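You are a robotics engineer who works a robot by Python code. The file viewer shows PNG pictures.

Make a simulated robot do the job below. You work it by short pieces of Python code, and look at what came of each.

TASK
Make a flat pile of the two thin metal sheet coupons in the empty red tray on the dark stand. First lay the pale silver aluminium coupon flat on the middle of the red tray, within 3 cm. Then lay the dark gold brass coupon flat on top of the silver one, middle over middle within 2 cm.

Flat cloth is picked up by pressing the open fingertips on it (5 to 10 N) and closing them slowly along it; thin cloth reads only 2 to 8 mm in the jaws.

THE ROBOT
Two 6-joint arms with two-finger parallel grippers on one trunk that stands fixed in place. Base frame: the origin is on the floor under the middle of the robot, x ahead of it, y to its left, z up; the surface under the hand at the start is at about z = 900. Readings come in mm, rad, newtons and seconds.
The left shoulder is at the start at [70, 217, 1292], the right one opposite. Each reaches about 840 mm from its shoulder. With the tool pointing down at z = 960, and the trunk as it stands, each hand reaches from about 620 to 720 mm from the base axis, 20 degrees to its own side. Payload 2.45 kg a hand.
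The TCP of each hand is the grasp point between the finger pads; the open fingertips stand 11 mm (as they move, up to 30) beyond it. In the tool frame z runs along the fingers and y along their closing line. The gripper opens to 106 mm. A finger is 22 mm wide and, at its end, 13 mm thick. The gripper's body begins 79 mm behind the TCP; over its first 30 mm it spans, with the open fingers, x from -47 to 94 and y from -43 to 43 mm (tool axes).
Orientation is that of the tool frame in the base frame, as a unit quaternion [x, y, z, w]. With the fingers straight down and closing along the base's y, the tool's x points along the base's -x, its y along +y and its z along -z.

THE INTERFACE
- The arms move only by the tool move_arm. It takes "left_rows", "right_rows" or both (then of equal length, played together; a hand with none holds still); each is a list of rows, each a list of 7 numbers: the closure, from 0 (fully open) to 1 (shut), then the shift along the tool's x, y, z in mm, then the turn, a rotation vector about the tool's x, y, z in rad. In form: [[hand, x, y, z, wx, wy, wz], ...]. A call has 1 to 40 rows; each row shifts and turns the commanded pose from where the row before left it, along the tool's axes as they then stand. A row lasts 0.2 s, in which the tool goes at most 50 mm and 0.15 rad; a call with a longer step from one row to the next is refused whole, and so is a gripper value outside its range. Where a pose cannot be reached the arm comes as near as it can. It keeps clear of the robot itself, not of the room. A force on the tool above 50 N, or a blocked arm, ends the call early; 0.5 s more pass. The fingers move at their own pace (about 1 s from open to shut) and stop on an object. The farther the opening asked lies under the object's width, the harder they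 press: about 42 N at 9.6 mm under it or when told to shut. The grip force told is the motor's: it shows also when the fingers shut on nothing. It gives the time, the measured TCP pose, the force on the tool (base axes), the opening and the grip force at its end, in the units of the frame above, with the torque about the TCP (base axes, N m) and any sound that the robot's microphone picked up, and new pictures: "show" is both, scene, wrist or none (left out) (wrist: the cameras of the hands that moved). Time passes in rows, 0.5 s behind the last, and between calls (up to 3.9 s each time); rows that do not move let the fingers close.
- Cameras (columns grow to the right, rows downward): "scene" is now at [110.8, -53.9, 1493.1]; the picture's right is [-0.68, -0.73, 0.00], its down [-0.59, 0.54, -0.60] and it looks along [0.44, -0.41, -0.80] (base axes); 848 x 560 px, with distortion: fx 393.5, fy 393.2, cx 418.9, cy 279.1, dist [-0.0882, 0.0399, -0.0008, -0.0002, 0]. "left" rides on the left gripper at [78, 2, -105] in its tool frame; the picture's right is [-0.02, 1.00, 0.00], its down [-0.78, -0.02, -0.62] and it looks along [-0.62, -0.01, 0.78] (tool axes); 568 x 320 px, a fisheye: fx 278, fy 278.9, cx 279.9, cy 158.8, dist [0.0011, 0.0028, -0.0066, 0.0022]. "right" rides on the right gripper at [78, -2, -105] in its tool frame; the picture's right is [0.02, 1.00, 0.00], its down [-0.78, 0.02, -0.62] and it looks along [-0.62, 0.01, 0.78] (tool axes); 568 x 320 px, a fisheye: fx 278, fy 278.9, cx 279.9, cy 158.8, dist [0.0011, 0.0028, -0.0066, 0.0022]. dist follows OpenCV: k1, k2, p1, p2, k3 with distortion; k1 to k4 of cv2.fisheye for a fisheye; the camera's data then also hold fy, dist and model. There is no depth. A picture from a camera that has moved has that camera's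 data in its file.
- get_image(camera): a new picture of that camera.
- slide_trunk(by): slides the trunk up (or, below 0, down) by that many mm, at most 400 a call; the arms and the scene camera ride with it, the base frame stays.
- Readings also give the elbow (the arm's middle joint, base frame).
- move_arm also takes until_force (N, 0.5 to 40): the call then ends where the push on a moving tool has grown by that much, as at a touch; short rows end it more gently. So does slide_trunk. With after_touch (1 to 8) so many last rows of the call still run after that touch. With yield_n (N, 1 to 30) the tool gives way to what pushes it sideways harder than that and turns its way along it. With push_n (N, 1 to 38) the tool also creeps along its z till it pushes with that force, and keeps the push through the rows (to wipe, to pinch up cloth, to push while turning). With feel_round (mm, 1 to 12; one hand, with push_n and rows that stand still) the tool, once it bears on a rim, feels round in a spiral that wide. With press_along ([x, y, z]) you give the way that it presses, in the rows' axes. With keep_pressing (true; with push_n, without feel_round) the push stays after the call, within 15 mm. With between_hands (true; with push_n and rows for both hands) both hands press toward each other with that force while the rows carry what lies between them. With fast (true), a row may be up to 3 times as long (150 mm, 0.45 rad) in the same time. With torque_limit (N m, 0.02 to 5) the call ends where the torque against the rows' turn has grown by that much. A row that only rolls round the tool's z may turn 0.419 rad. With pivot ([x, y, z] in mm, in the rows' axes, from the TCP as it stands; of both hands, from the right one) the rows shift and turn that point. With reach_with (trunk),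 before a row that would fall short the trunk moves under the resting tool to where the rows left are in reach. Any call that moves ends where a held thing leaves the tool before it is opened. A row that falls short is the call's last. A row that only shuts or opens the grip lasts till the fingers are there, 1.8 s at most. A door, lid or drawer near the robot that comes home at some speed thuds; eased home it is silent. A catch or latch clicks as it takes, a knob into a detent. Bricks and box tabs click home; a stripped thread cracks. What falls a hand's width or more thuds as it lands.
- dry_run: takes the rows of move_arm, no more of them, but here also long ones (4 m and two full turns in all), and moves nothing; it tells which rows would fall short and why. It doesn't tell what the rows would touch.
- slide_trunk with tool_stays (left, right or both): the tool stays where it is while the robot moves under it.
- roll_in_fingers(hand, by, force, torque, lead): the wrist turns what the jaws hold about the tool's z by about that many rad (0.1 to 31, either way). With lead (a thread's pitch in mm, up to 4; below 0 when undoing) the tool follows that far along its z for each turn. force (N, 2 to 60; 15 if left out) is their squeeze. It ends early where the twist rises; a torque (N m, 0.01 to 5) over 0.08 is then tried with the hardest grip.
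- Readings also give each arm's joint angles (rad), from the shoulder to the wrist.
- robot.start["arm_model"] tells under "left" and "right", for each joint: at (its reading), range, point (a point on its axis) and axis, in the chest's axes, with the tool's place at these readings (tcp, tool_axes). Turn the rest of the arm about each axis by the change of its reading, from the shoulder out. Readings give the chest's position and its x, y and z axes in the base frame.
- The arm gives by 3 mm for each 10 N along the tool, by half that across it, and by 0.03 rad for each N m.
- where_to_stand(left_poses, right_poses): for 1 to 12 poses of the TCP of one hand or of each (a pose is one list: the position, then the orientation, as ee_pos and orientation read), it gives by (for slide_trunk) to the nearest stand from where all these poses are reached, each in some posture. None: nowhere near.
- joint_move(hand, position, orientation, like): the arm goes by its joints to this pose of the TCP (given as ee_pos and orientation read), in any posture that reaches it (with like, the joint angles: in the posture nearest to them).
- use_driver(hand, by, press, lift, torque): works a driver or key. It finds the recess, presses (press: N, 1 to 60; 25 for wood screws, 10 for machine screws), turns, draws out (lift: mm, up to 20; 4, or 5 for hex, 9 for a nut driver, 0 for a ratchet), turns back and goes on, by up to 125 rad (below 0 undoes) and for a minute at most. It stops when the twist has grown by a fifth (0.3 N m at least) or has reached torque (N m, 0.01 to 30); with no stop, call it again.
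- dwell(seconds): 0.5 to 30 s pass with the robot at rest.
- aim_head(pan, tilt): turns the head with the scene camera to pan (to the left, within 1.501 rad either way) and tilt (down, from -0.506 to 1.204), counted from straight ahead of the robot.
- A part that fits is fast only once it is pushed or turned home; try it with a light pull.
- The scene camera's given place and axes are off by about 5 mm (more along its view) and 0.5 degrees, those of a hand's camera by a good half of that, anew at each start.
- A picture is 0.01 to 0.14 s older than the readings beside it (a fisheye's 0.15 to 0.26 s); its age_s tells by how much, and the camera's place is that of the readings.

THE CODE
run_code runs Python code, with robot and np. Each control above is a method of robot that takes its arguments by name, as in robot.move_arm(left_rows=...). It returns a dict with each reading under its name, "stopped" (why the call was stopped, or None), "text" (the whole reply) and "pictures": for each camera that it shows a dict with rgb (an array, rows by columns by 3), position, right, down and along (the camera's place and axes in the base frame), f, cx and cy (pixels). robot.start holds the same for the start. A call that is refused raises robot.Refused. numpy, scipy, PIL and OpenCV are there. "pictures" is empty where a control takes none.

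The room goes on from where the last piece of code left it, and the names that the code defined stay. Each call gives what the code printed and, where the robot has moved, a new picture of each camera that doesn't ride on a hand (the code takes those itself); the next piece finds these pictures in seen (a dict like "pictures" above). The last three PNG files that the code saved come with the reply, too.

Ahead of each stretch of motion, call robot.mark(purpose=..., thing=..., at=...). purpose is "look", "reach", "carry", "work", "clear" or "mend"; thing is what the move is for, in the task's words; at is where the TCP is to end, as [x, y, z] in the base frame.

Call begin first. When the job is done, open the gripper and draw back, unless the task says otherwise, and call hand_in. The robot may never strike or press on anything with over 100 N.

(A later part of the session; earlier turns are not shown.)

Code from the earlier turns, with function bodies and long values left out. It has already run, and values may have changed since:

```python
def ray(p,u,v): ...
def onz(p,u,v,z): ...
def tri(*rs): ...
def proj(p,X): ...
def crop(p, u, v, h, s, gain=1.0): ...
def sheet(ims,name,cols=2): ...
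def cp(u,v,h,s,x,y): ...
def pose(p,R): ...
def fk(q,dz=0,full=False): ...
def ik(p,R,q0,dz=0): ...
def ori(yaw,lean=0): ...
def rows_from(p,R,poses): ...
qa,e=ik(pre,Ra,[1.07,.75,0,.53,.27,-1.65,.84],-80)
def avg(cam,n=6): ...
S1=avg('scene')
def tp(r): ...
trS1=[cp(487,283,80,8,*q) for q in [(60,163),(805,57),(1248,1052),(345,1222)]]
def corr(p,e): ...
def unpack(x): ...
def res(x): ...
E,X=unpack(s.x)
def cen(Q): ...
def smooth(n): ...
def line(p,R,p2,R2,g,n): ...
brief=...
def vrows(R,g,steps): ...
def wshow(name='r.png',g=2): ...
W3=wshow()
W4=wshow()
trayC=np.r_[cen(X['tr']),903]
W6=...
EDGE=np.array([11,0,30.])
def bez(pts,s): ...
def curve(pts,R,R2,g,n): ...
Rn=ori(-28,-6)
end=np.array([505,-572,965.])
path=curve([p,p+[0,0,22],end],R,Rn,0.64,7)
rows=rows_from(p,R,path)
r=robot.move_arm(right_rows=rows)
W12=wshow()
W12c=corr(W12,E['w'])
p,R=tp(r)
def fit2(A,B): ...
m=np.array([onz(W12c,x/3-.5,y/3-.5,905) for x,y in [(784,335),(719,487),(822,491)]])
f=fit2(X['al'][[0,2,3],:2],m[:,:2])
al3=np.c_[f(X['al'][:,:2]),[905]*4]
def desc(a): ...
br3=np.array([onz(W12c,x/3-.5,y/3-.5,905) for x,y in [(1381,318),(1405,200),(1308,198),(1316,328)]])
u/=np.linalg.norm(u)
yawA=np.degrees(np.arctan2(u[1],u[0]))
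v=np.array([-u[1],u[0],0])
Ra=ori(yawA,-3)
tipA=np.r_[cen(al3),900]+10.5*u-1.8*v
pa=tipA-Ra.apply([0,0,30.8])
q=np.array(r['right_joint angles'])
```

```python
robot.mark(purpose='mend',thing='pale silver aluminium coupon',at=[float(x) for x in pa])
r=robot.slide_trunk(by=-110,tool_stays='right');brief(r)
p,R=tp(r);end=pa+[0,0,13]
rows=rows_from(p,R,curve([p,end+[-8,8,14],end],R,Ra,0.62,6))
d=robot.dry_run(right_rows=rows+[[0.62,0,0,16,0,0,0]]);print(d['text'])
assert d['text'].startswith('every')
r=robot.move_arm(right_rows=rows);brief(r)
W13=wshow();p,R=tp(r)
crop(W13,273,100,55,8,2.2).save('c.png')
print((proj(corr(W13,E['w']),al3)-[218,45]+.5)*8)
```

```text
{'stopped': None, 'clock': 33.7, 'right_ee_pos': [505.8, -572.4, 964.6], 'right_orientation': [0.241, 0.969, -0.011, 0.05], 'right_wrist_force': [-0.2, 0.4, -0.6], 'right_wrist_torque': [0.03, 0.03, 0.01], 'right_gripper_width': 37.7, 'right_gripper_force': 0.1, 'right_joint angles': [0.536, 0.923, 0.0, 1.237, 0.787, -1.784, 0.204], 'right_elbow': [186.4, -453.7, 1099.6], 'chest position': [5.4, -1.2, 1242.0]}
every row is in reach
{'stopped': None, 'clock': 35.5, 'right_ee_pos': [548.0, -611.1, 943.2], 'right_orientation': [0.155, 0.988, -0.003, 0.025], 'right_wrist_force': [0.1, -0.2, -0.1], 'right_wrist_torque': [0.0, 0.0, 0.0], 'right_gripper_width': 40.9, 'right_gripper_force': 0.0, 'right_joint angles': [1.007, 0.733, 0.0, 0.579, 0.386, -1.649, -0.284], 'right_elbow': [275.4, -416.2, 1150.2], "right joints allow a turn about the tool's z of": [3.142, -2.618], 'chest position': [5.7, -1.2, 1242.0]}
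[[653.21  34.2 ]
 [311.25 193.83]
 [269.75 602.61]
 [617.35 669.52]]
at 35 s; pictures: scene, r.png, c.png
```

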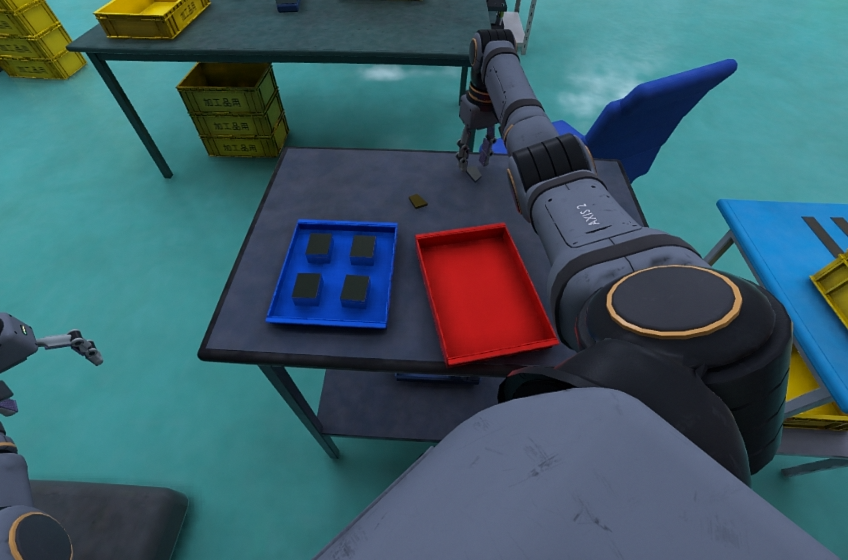

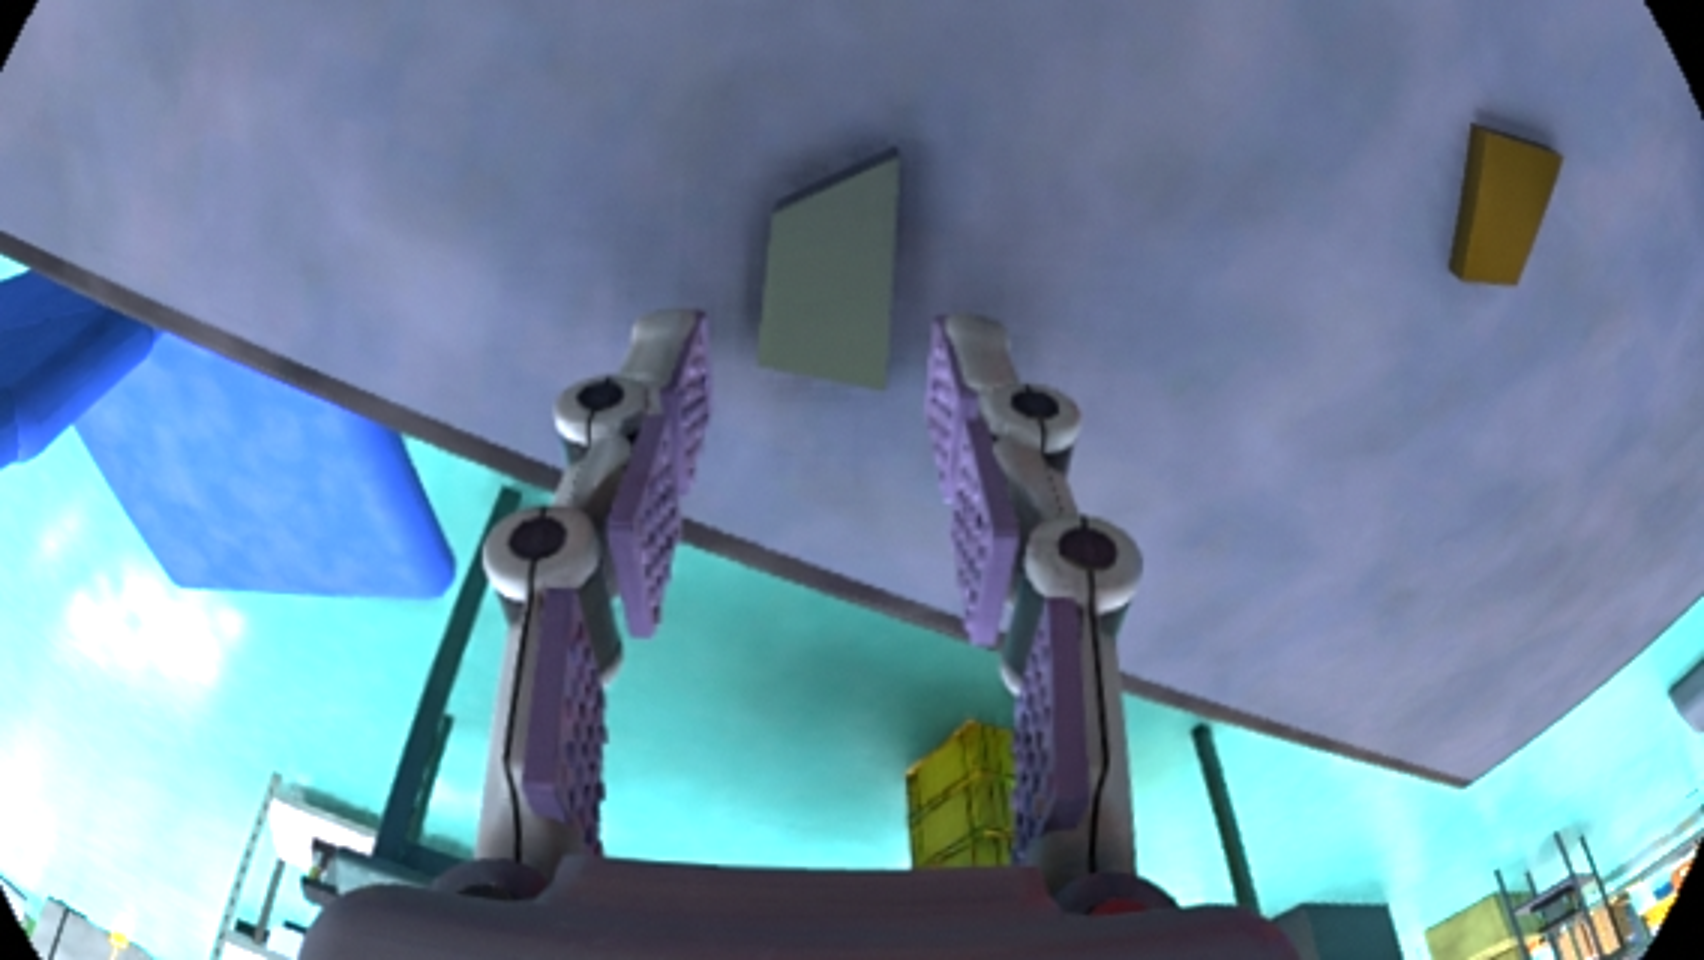

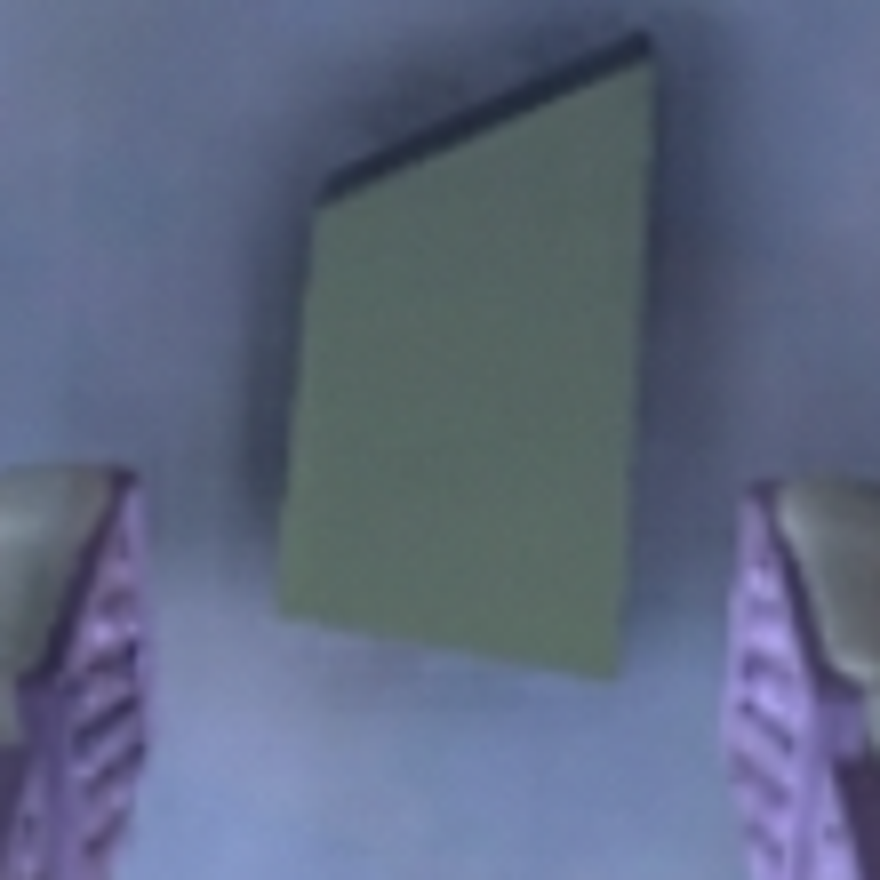

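```python
W13c=corr(W13,E['w'])
al4=np.array([onz(W13c,*cp(273,100,55,8,*q),905) for q in [(657,62),(313,210),(274,612),(621,683)]]);desc(al4)
pl=np.r_[p[:2],930.8]
print(R.inv().apply(al4-pl))
def intool(Wc,p,R,uv,z):
    o,d=ray(Wc,*uv);o=R.inv().apply(o-p);d=R.inv().apply(d);return o+d*(z-o[2])/d[2]
for q in [(140,472),(155,735),(748,485),(724,745)]: print(intool(W13c,p,R,cp(273,100,55,8,*q),30))
```

```text
[[518.4, -587.4], [521.9, -612.0], [551.6, -625.5], [565.5, -602.4]] [ 540.13 -606.21] [24.92 32.61 26.93 49.49] [-81.83 -24.41  58.92 162.27]
[[ 36.74  13.47  24.01]
 [ 25.83  -8.93  24.52]
 [ -6.52 -12.66  26.14]
 [-12.69  13.56  26.5 ]]
[ 10.17 -20.62  30.  ]
[-11.29 -20.99  30.  ]
[ 9.66 20.65 30.  ]
[-11.65  20.6   30.  ]
at 35 s; pictures: none, as the robot has not moved
```

```python
sh=R.apply([0.6,0.45,0])/3
rows=vrows(R,0.62,[[sh[0],sh[1],-3]]*3+[[0,0,-1]]*10)
r=robot.move_arm(right_rows=rows,until_force=2.5);brief(r)
assert r['stopped'] and abs(r['right_ee_pos'][2]-930.8)<1.8
r=robot.move_arm(right_rows=[[0.72,0,0,0,0,0,0],[0.79,0,0,0,0,0,0]]);brief(r)
W14=wshow();crop(W14,273,110,55,8,2.2).save('c.png')
```

```text
{'stopped': "stopped in row 10 (right hand): the force on the tool changed by as much as was asked; the commanded pose now lies on the row's line, as far along as the tool got", 'clock': 38.1, 'right_ee_pos': [546.0, -609.9, 928.6], 'right_orientation': [0.157, 0.987, -0.004, 0.025], 'right_wrist_force': [0.2, 0.3, 0.8], 'right_wrist_torque': [-0.01, 0.0, 0.0], 'right_gripper_width': 40.9, 'right_gripper_force': 0.0, 'right_joint angles': [0.972, 0.731, 0.0, 0.592, 0.405, -1.63, -0.278], 'right_elbow': [268.5, -414.8, 1141.2], "right joints allow a turn about the tool's z of": [3.142, -2.618], 'chest position': [5.6, -1.3, 1242.0]}
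Traceback (most recent call last):
  File "code30", line 4, in <module>
    assert r['stopped'] and abs(r['right_ee_pos'][2]-930.8)<1.8
           ^^^^^^^^^^^^^^^^^^^^^^^^^^^^^^^^^^^^^^^^^^^^^^^^^^^^
AssertionError
at 38 s; pictures: scene
```

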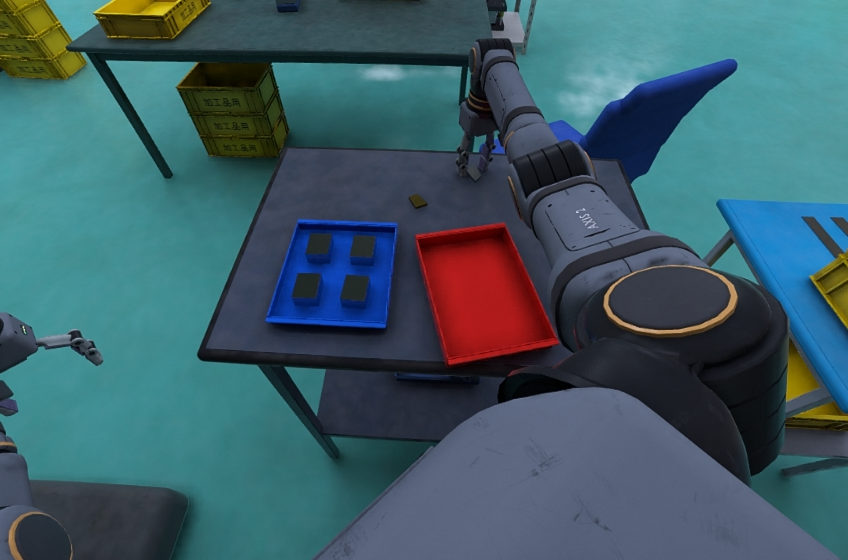

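```python
W14=avg('right');sheet([crop(W14,273,110,55,8,2.2),crop(W3,273,110,55,8,2.2)],'c.png')
```

```text
at 38 s; pictures: c.png
```

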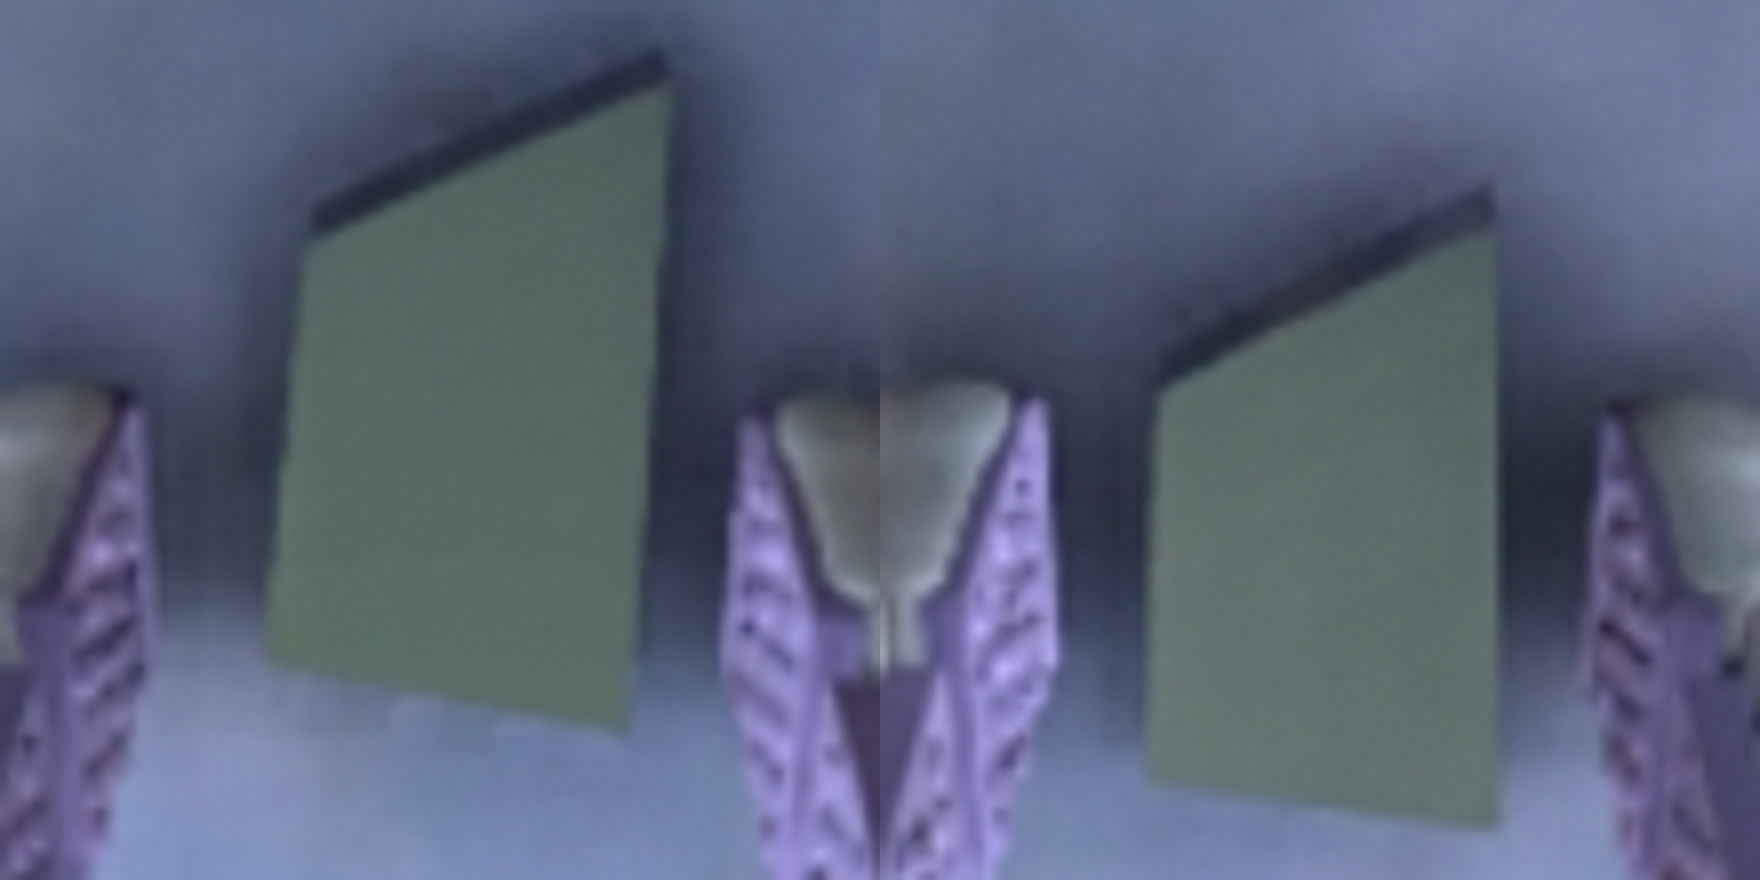

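```python
p,R=tp(r)
r=robot.move_arm(right_rows=vrows(R,0.69,[1.5*u+[0,0,0.2]])+[[0.72,0,0,0,0,0,0],[0.79,0,0,0,0,0,0]]);brief(r)
W15=avg('right');sheet([crop(W15,273,110,55,8,2.2),crop(W4,273,110,55,8,2.2)],'c.png')
```

```text
{'stopped': None, 'clock': 39.2, 'right_ee_pos': [546.4, -610.8, 929.8], 'right_orientation': [0.156, 0.987, -0.003, 0.023], 'right_wrist_force': [0.2, -1.3, 1.9], 'right_mean force': [-0.67, -0.38, 2.13], 'right_wrist_torque': [-0.03, -0.01, -0.02], 'right_gripper_width': 26.7, 'right_gripper_force': 14.3, 'right_joint angles': [0.997, 0.726, 0.0, 0.555, 0.386, -1.62, -0.29], 'right_elbow': [274.4, -414.0, 1147.0], "right joints allow a turn about the tool's z of": [3.316, -2.618], 'chest position': [5.4, -1.1, 1242.0]}
at 39 s; pictures: scene, c.png
```

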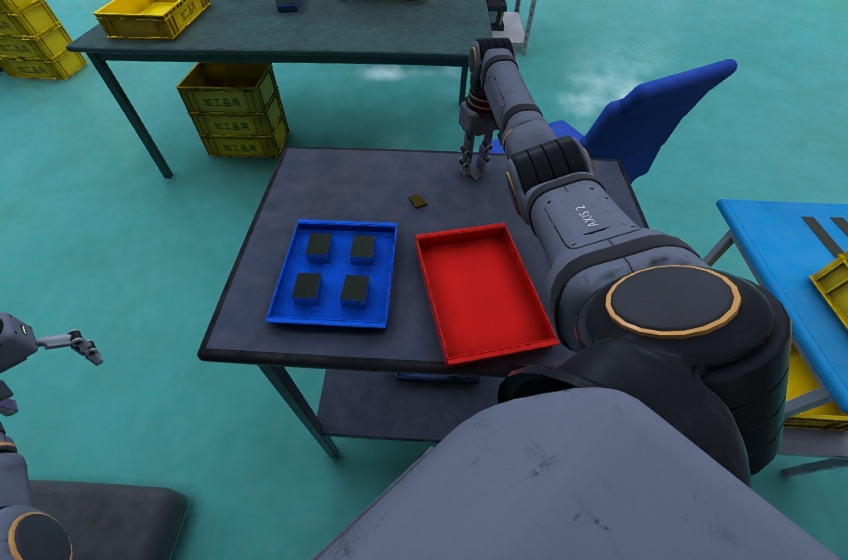

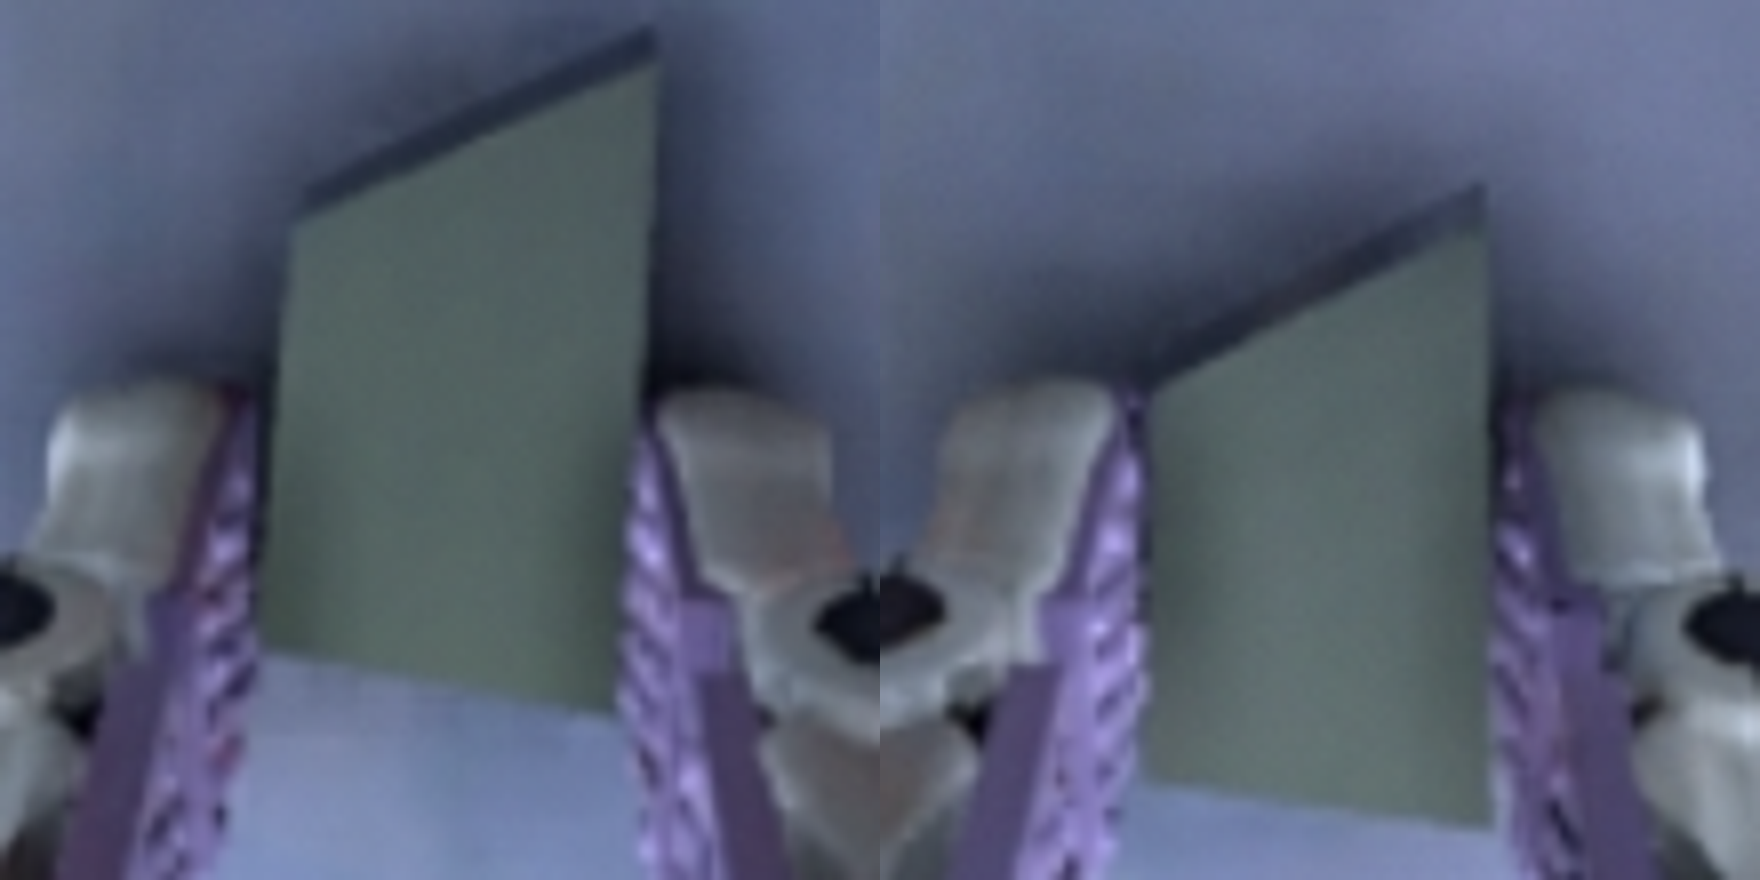

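```python
p,R=tp(r);pg,Rg=p,R
W15c=corr(W15,E['w'])
a=np.array([onz(W15c,*cp(273,110,55,8,*q),905) for q in [(662,60),(293,226),(258,645),(618,718)]]);desc(a)
offA=R.inv().apply(np.r_[cen(a),900]-p);print(offA)
Rt=ori(-31.5,-2.8);pt=trayC-Rt.apply(offA);print(pt)
GA=0.79
end=np.array([450,-505,978.])
rows=rows_from(p,R,curve([p,p+[-3,3,18],end+[40,-44,-18],end],R,ori(-25,-2.8),GA,14))
d=robot.dry_run(right_rows=rows);print(d['text']);assert d['text'].startswith('every')
robot.mark(purpose='carry',thing='pale silver aluminium coupon',at=[float(x) for x in pt])
r=robot.move_arm(right_rows=rows);brief(r)
W16=wshow();sheet([crop(W15,273,110,55,8,2.2),crop(W16,273,110,55,8,2.2)],'c.png')
```

```text
[[517.4, -589.0], [521.6, -613.7], [551.2, -626.8], [564.8, -604.3]] [ 539.5 -607.8] [24.98 32.45 26.27 49.81] [-80.46 -23.93  58.84 162.09]
[ 8.86  0.69 29.42]
[ 324.5  -381.08  932.82]
every row is in reach
{'stopped': None, 'clock': 42.8, 'right_ee_pos': [452.7, -504.4, 977.9], 'right_orientation': [0.217, 0.976, -0.01, 0.025], 'right_wrist_force': [-0.4, -0.4, -0.1], 'right_wrist_torque': [-0.02, 0.02, 0.01], 'right_gripper_width': 26.7, 'right_gripper_force': 14.5, 'right_joint angles': [0.19, 1.183, 0.0, 1.649, 1.162, -1.744, 0.506], 'right_elbow': [120.0, -491.3, 1135.5], "right joints allow a turn about the tool's z of": [2.443, -3.491], 'chest position': [3.5, -2.3, 1241.8]}
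at 43 s; pictures: scene, r.png, c.png
```

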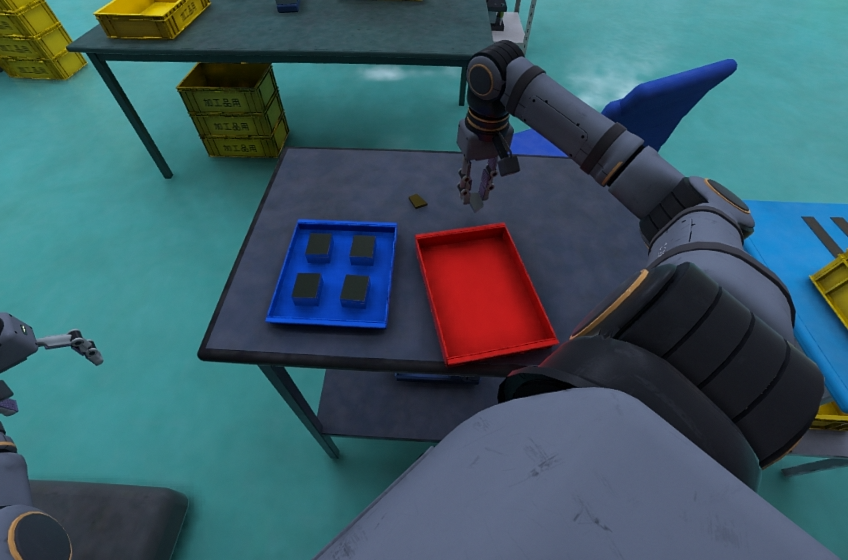

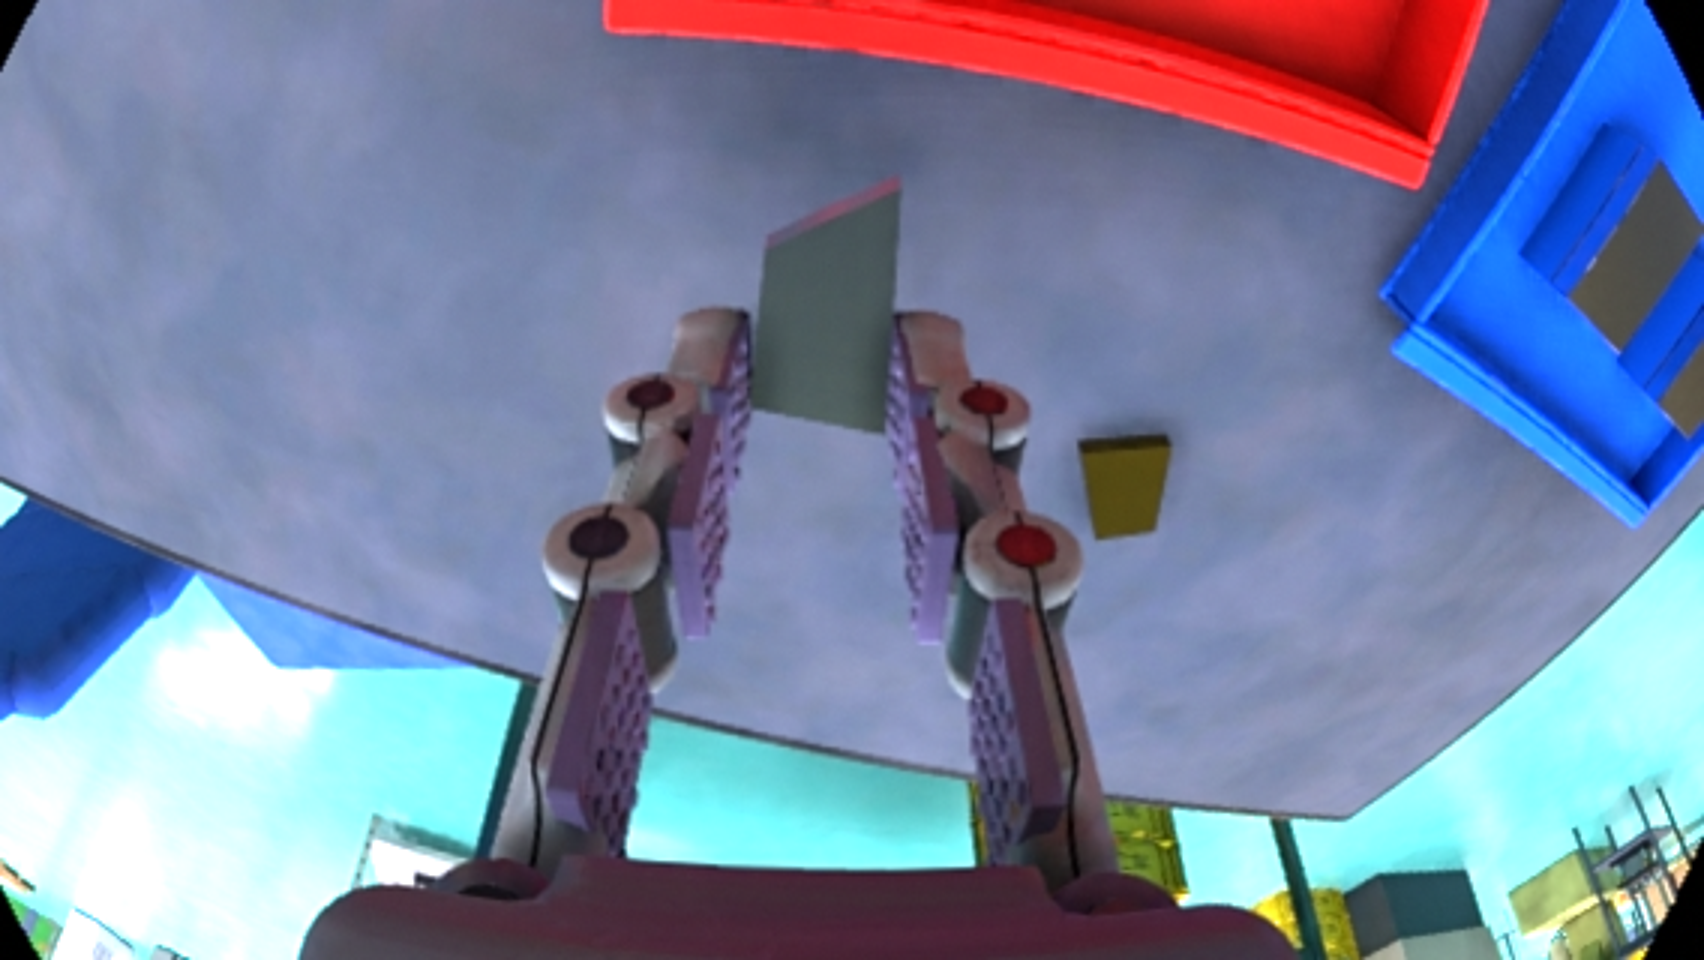

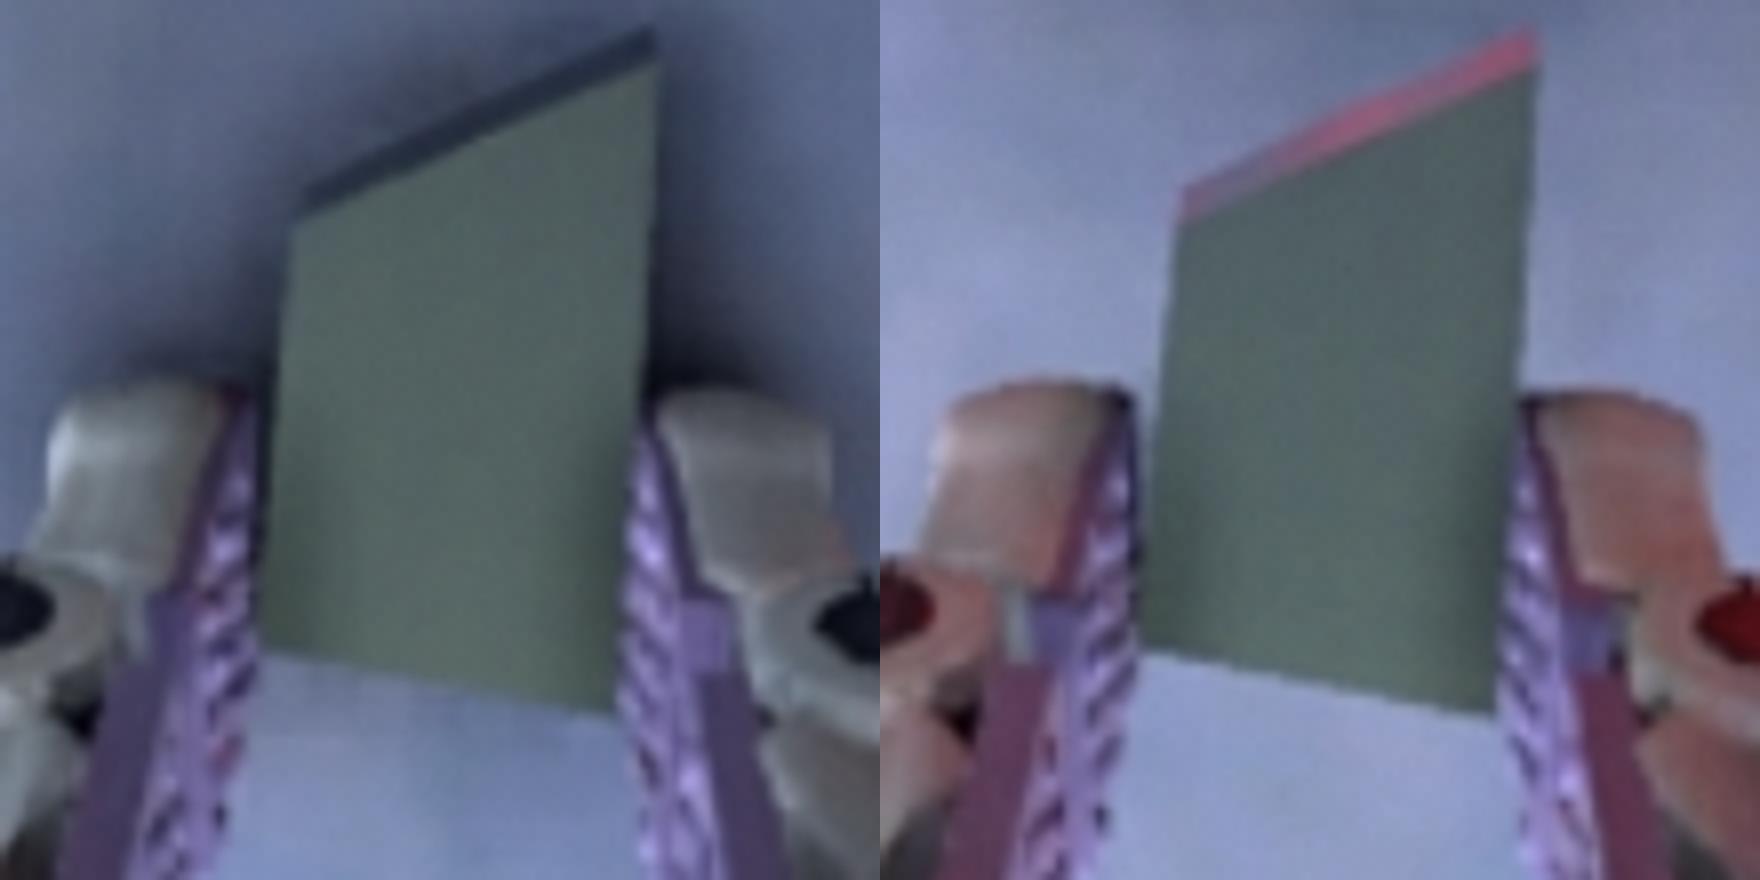

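```python
t=tri(ray(corr(W16,E['w']),1420/3-.5,191/3-.5),ray(corr(W6,E['w']),1130/3-.5,709/3-.5),ray(corr(S1,E['s']),*trS1[0]));print(t)
assert t[0][2]<936
r=robot.slide_trunk(by=160,tool_stays='right');brief(r)
assert r['stopped'] is None and r['right_gripper_width']>25
p,R=tp(r);end=pt+[0,0,13]
path=curve([p,p+[-50,48,12],end+[25,-24,38],end],R,Rt,GA,16)
print(np.array([x[1] for x in path]).round())
rows=rows_from(p,R,path)
d=robot.dry_run(right_rows=rows+[[GA,0,0,16,0,0,0]]);print(d['text']);assert d['text'].startswith('every')
r=robot.move_arm(right_rows=rows);brief(r)
W17=wshow(g=1.3);sheet([crop(W15,273,110,55,8,2.2),crop(W17,273,110,55,8,1.5)],'c.png')
```

```text
(array([ 471.25, -370.9 ,  926.54]), [0.4, 0.9, 0.6])
{'stopped': None, 'clock': 45.7, 'right_ee_pos': [452.3, -504.8, 977.7], 'right_orientation': [0.217, 0.976, -0.01, 0.026], 'right_wrist_force': [0.3, -0.1, 0.4], 'right_wrist_torque': [0.0, 0.01, 0.01], 'right_gripper_width': 26.7, 'right_gripper_force': 13.8, 'right_joint angles': [0.103, 0.859, 0.0, 1.436, 0.827, -1.534, 0.337], 'right_elbow': [116.6, -440.0, 1210.0], 'chest position': [4.4, -2.7, 1400.2]}
[[ 451. -503.  978.]
 [ 447. -499.  979.]
 [ 440. -493.  980.]
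 [ 431. -485.  982.]
 [ 421. -475.  983.]
 [ 410. -464.  983.]
 [ 398. -452.  983.]
 [ 385. -440.  982.]
 [ 373. -428.  979.]
 [ 361. -416.  975.]
 [ 350. -406.  970.]
 [ 341. -397.  964.]
 [ 334. -390.  957.]
 [ 329. -385.  951.]
 [ 326. -382.  947.]
 [ 325. -381.  946.]]
every row is in reach
{'stopped': None, 'clock': 49.4, 'right_ee_pos': [325.1, -380.7, 945.8], 'right_orientation': [0.27, 0.962, -0.004, 0.022], 'right_wrist_force': [-0.3, 0.4, -0.1], 'right_wrist_torque': [0.04, 0.01, -0.03], 'right_gripper_width': 26.7, 'right_gripper_force': 14.3, 'right_joint angles': [-0.545, 1.122, 0.0, 2.047, 0.899, -1.244, 1.005], 'right_elbow': [29.4, -487.5, 1275.9], "right joints allow a turn about the tool's z of": [1.92, -4.014], 'chest position': [3.2, -0.6, 1399.8]}
at 49 s; pictures: scene, r.png, c.png
```

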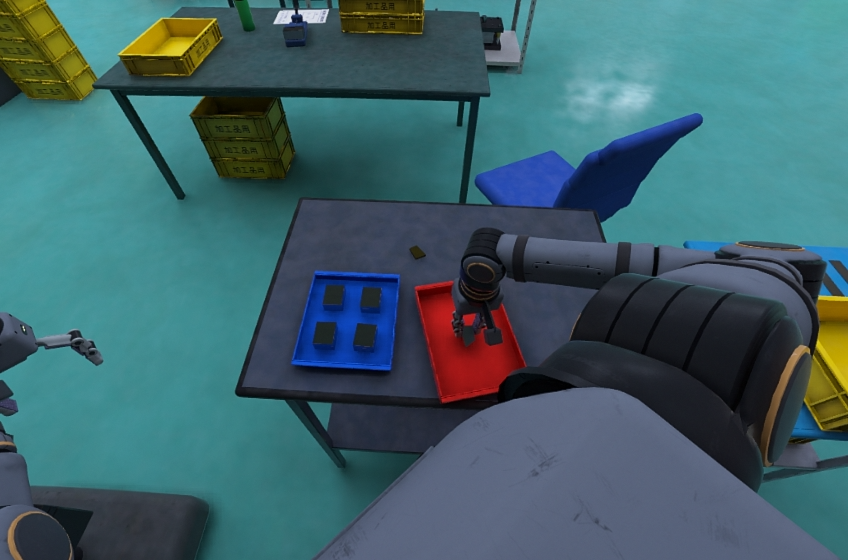

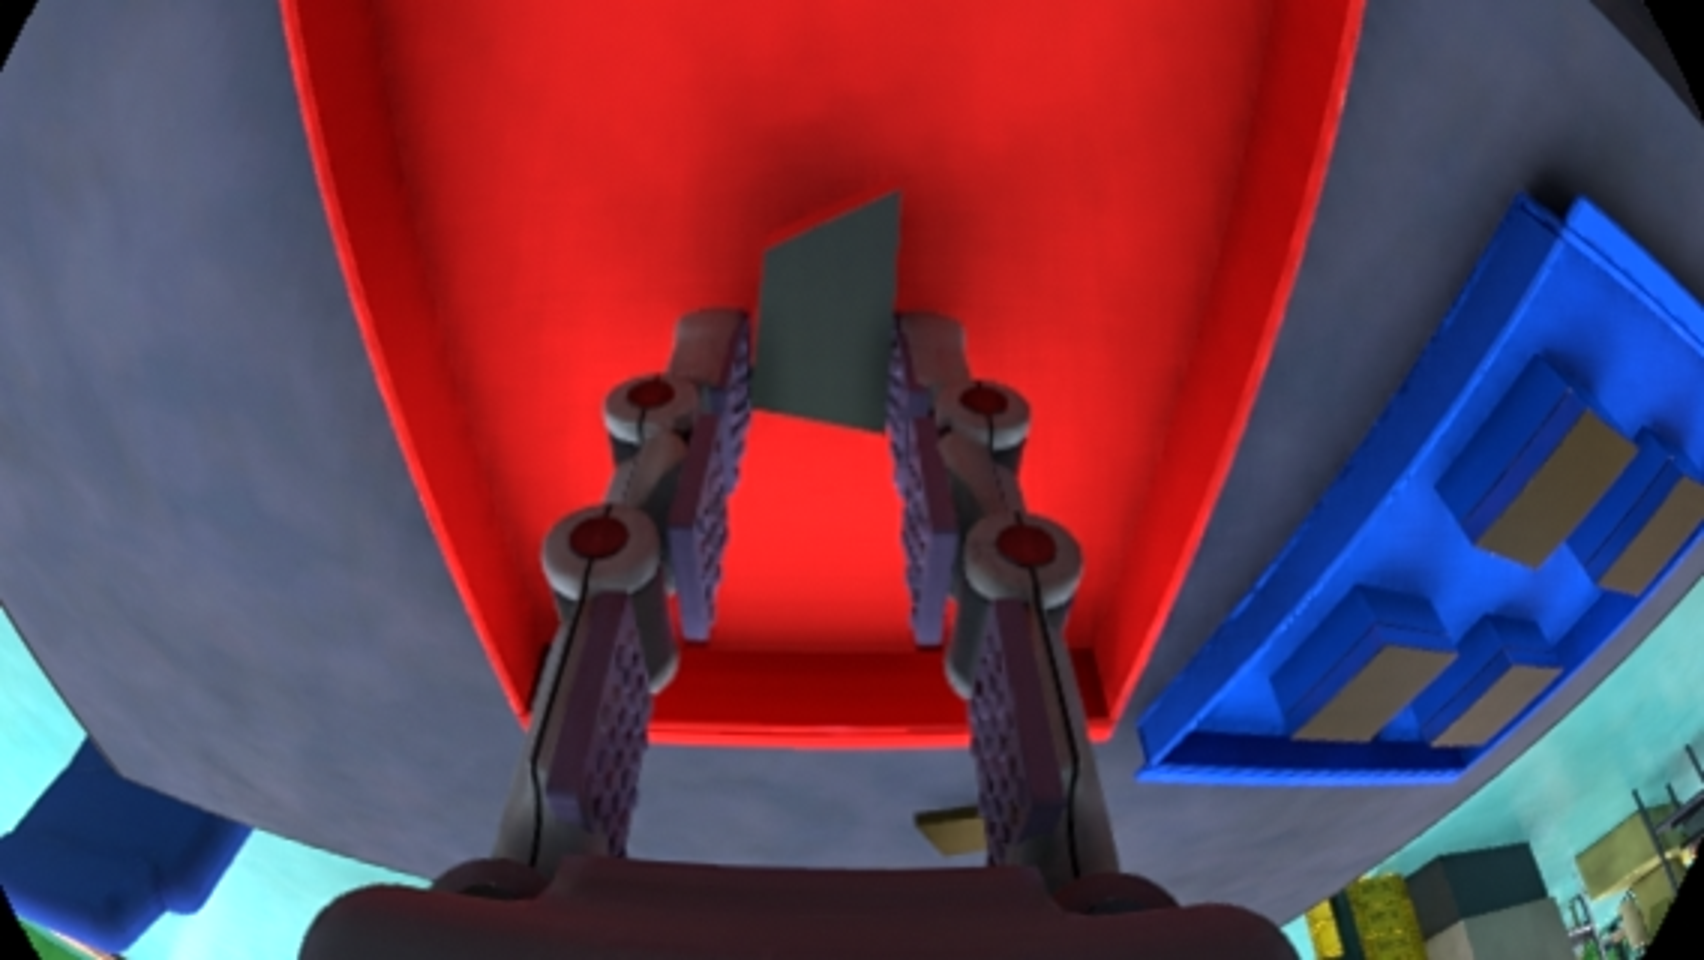

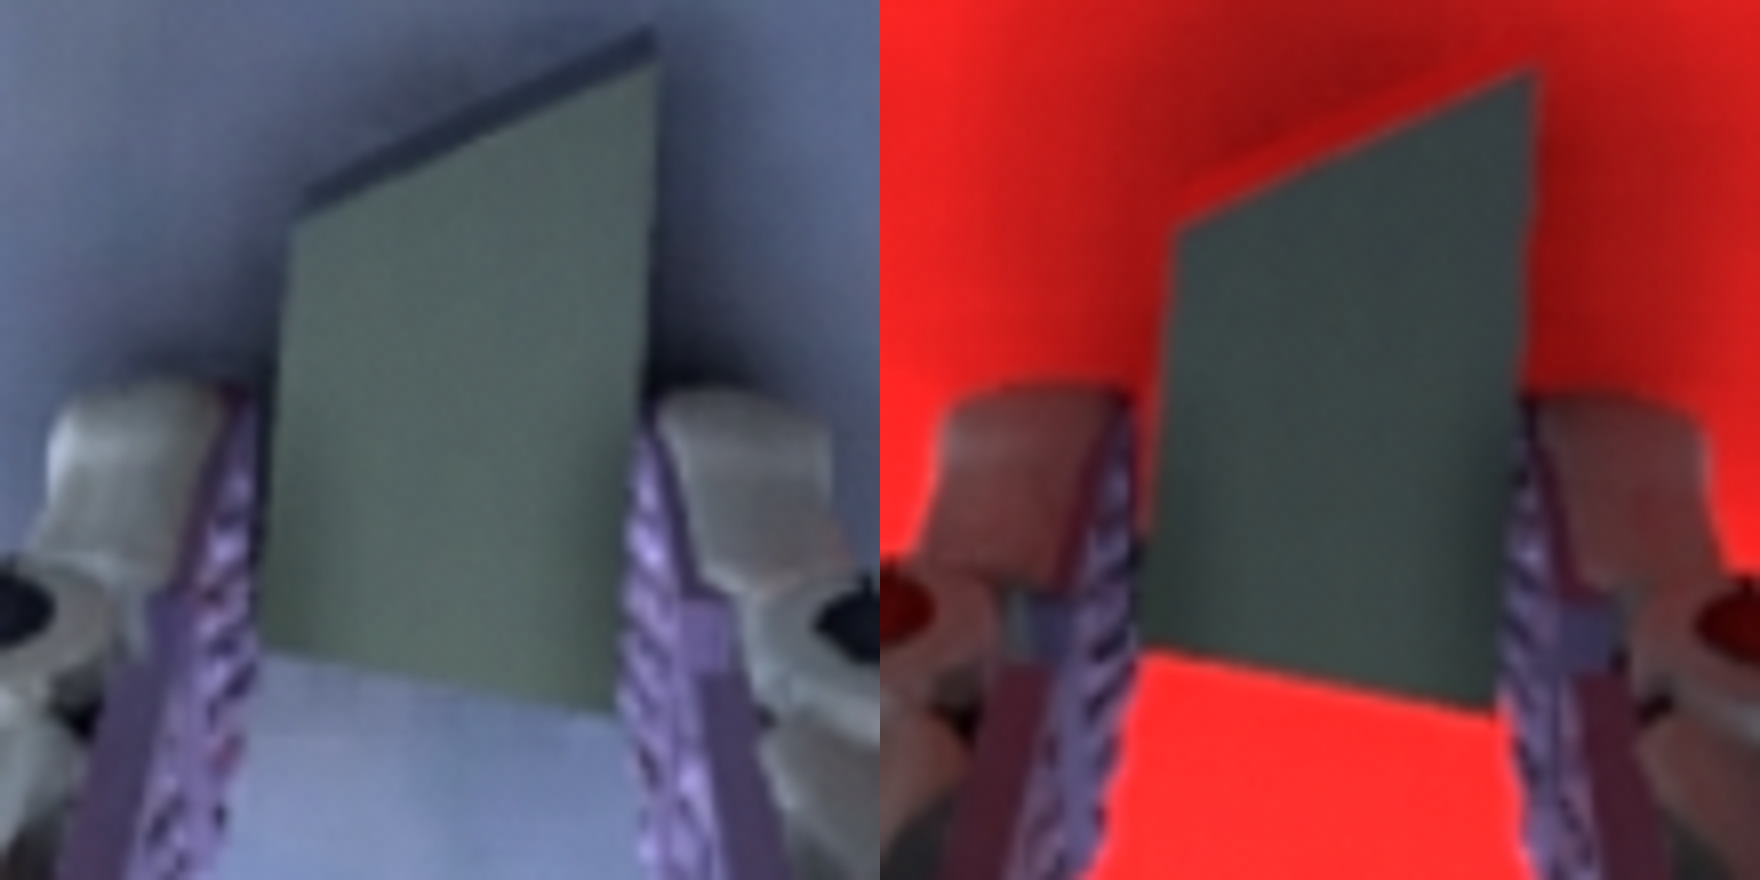

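```python
p,R=tp(r)
r=robot.move_arm(right_rows=vrows(R,GA,[[0,0,-2.5]]*3+[[0,0,-1]]*14),until_force=2.0);brief(r)
W18=wshow(g=1.3)
```

```text
{'stopped': "stopped in row 12 (right hand): the force on the tool changed by as much as was asked; the commanded pose now lies on the row's line, as far along as the tool got", 'clock': 52.2, 'right_ee_pos': [323.2, -381.5, 933.5], 'right_orientation': [0.269, 0.963, -0.004, 0.022], 'right_wrist_force': [-0.3, -0.6, 1.9], 'right_wrist_torque': [-0.1, 0.02, 0.02], 'right_gripper_width': 26.7, 'right_gripper_force': 14.5, 'right_joint angles': [-0.515, 1.019, 0.0, 2.012, 0.836, -1.285, 0.942], 'right_elbow': [18.2, -471.0, 1251.9], "right joints allow a turn about the tool's z of": [1.92, -3.84], 'chest position': [3.0, -0.6, 1399.8]}
at 52 s; pictures: scene, r.png
```

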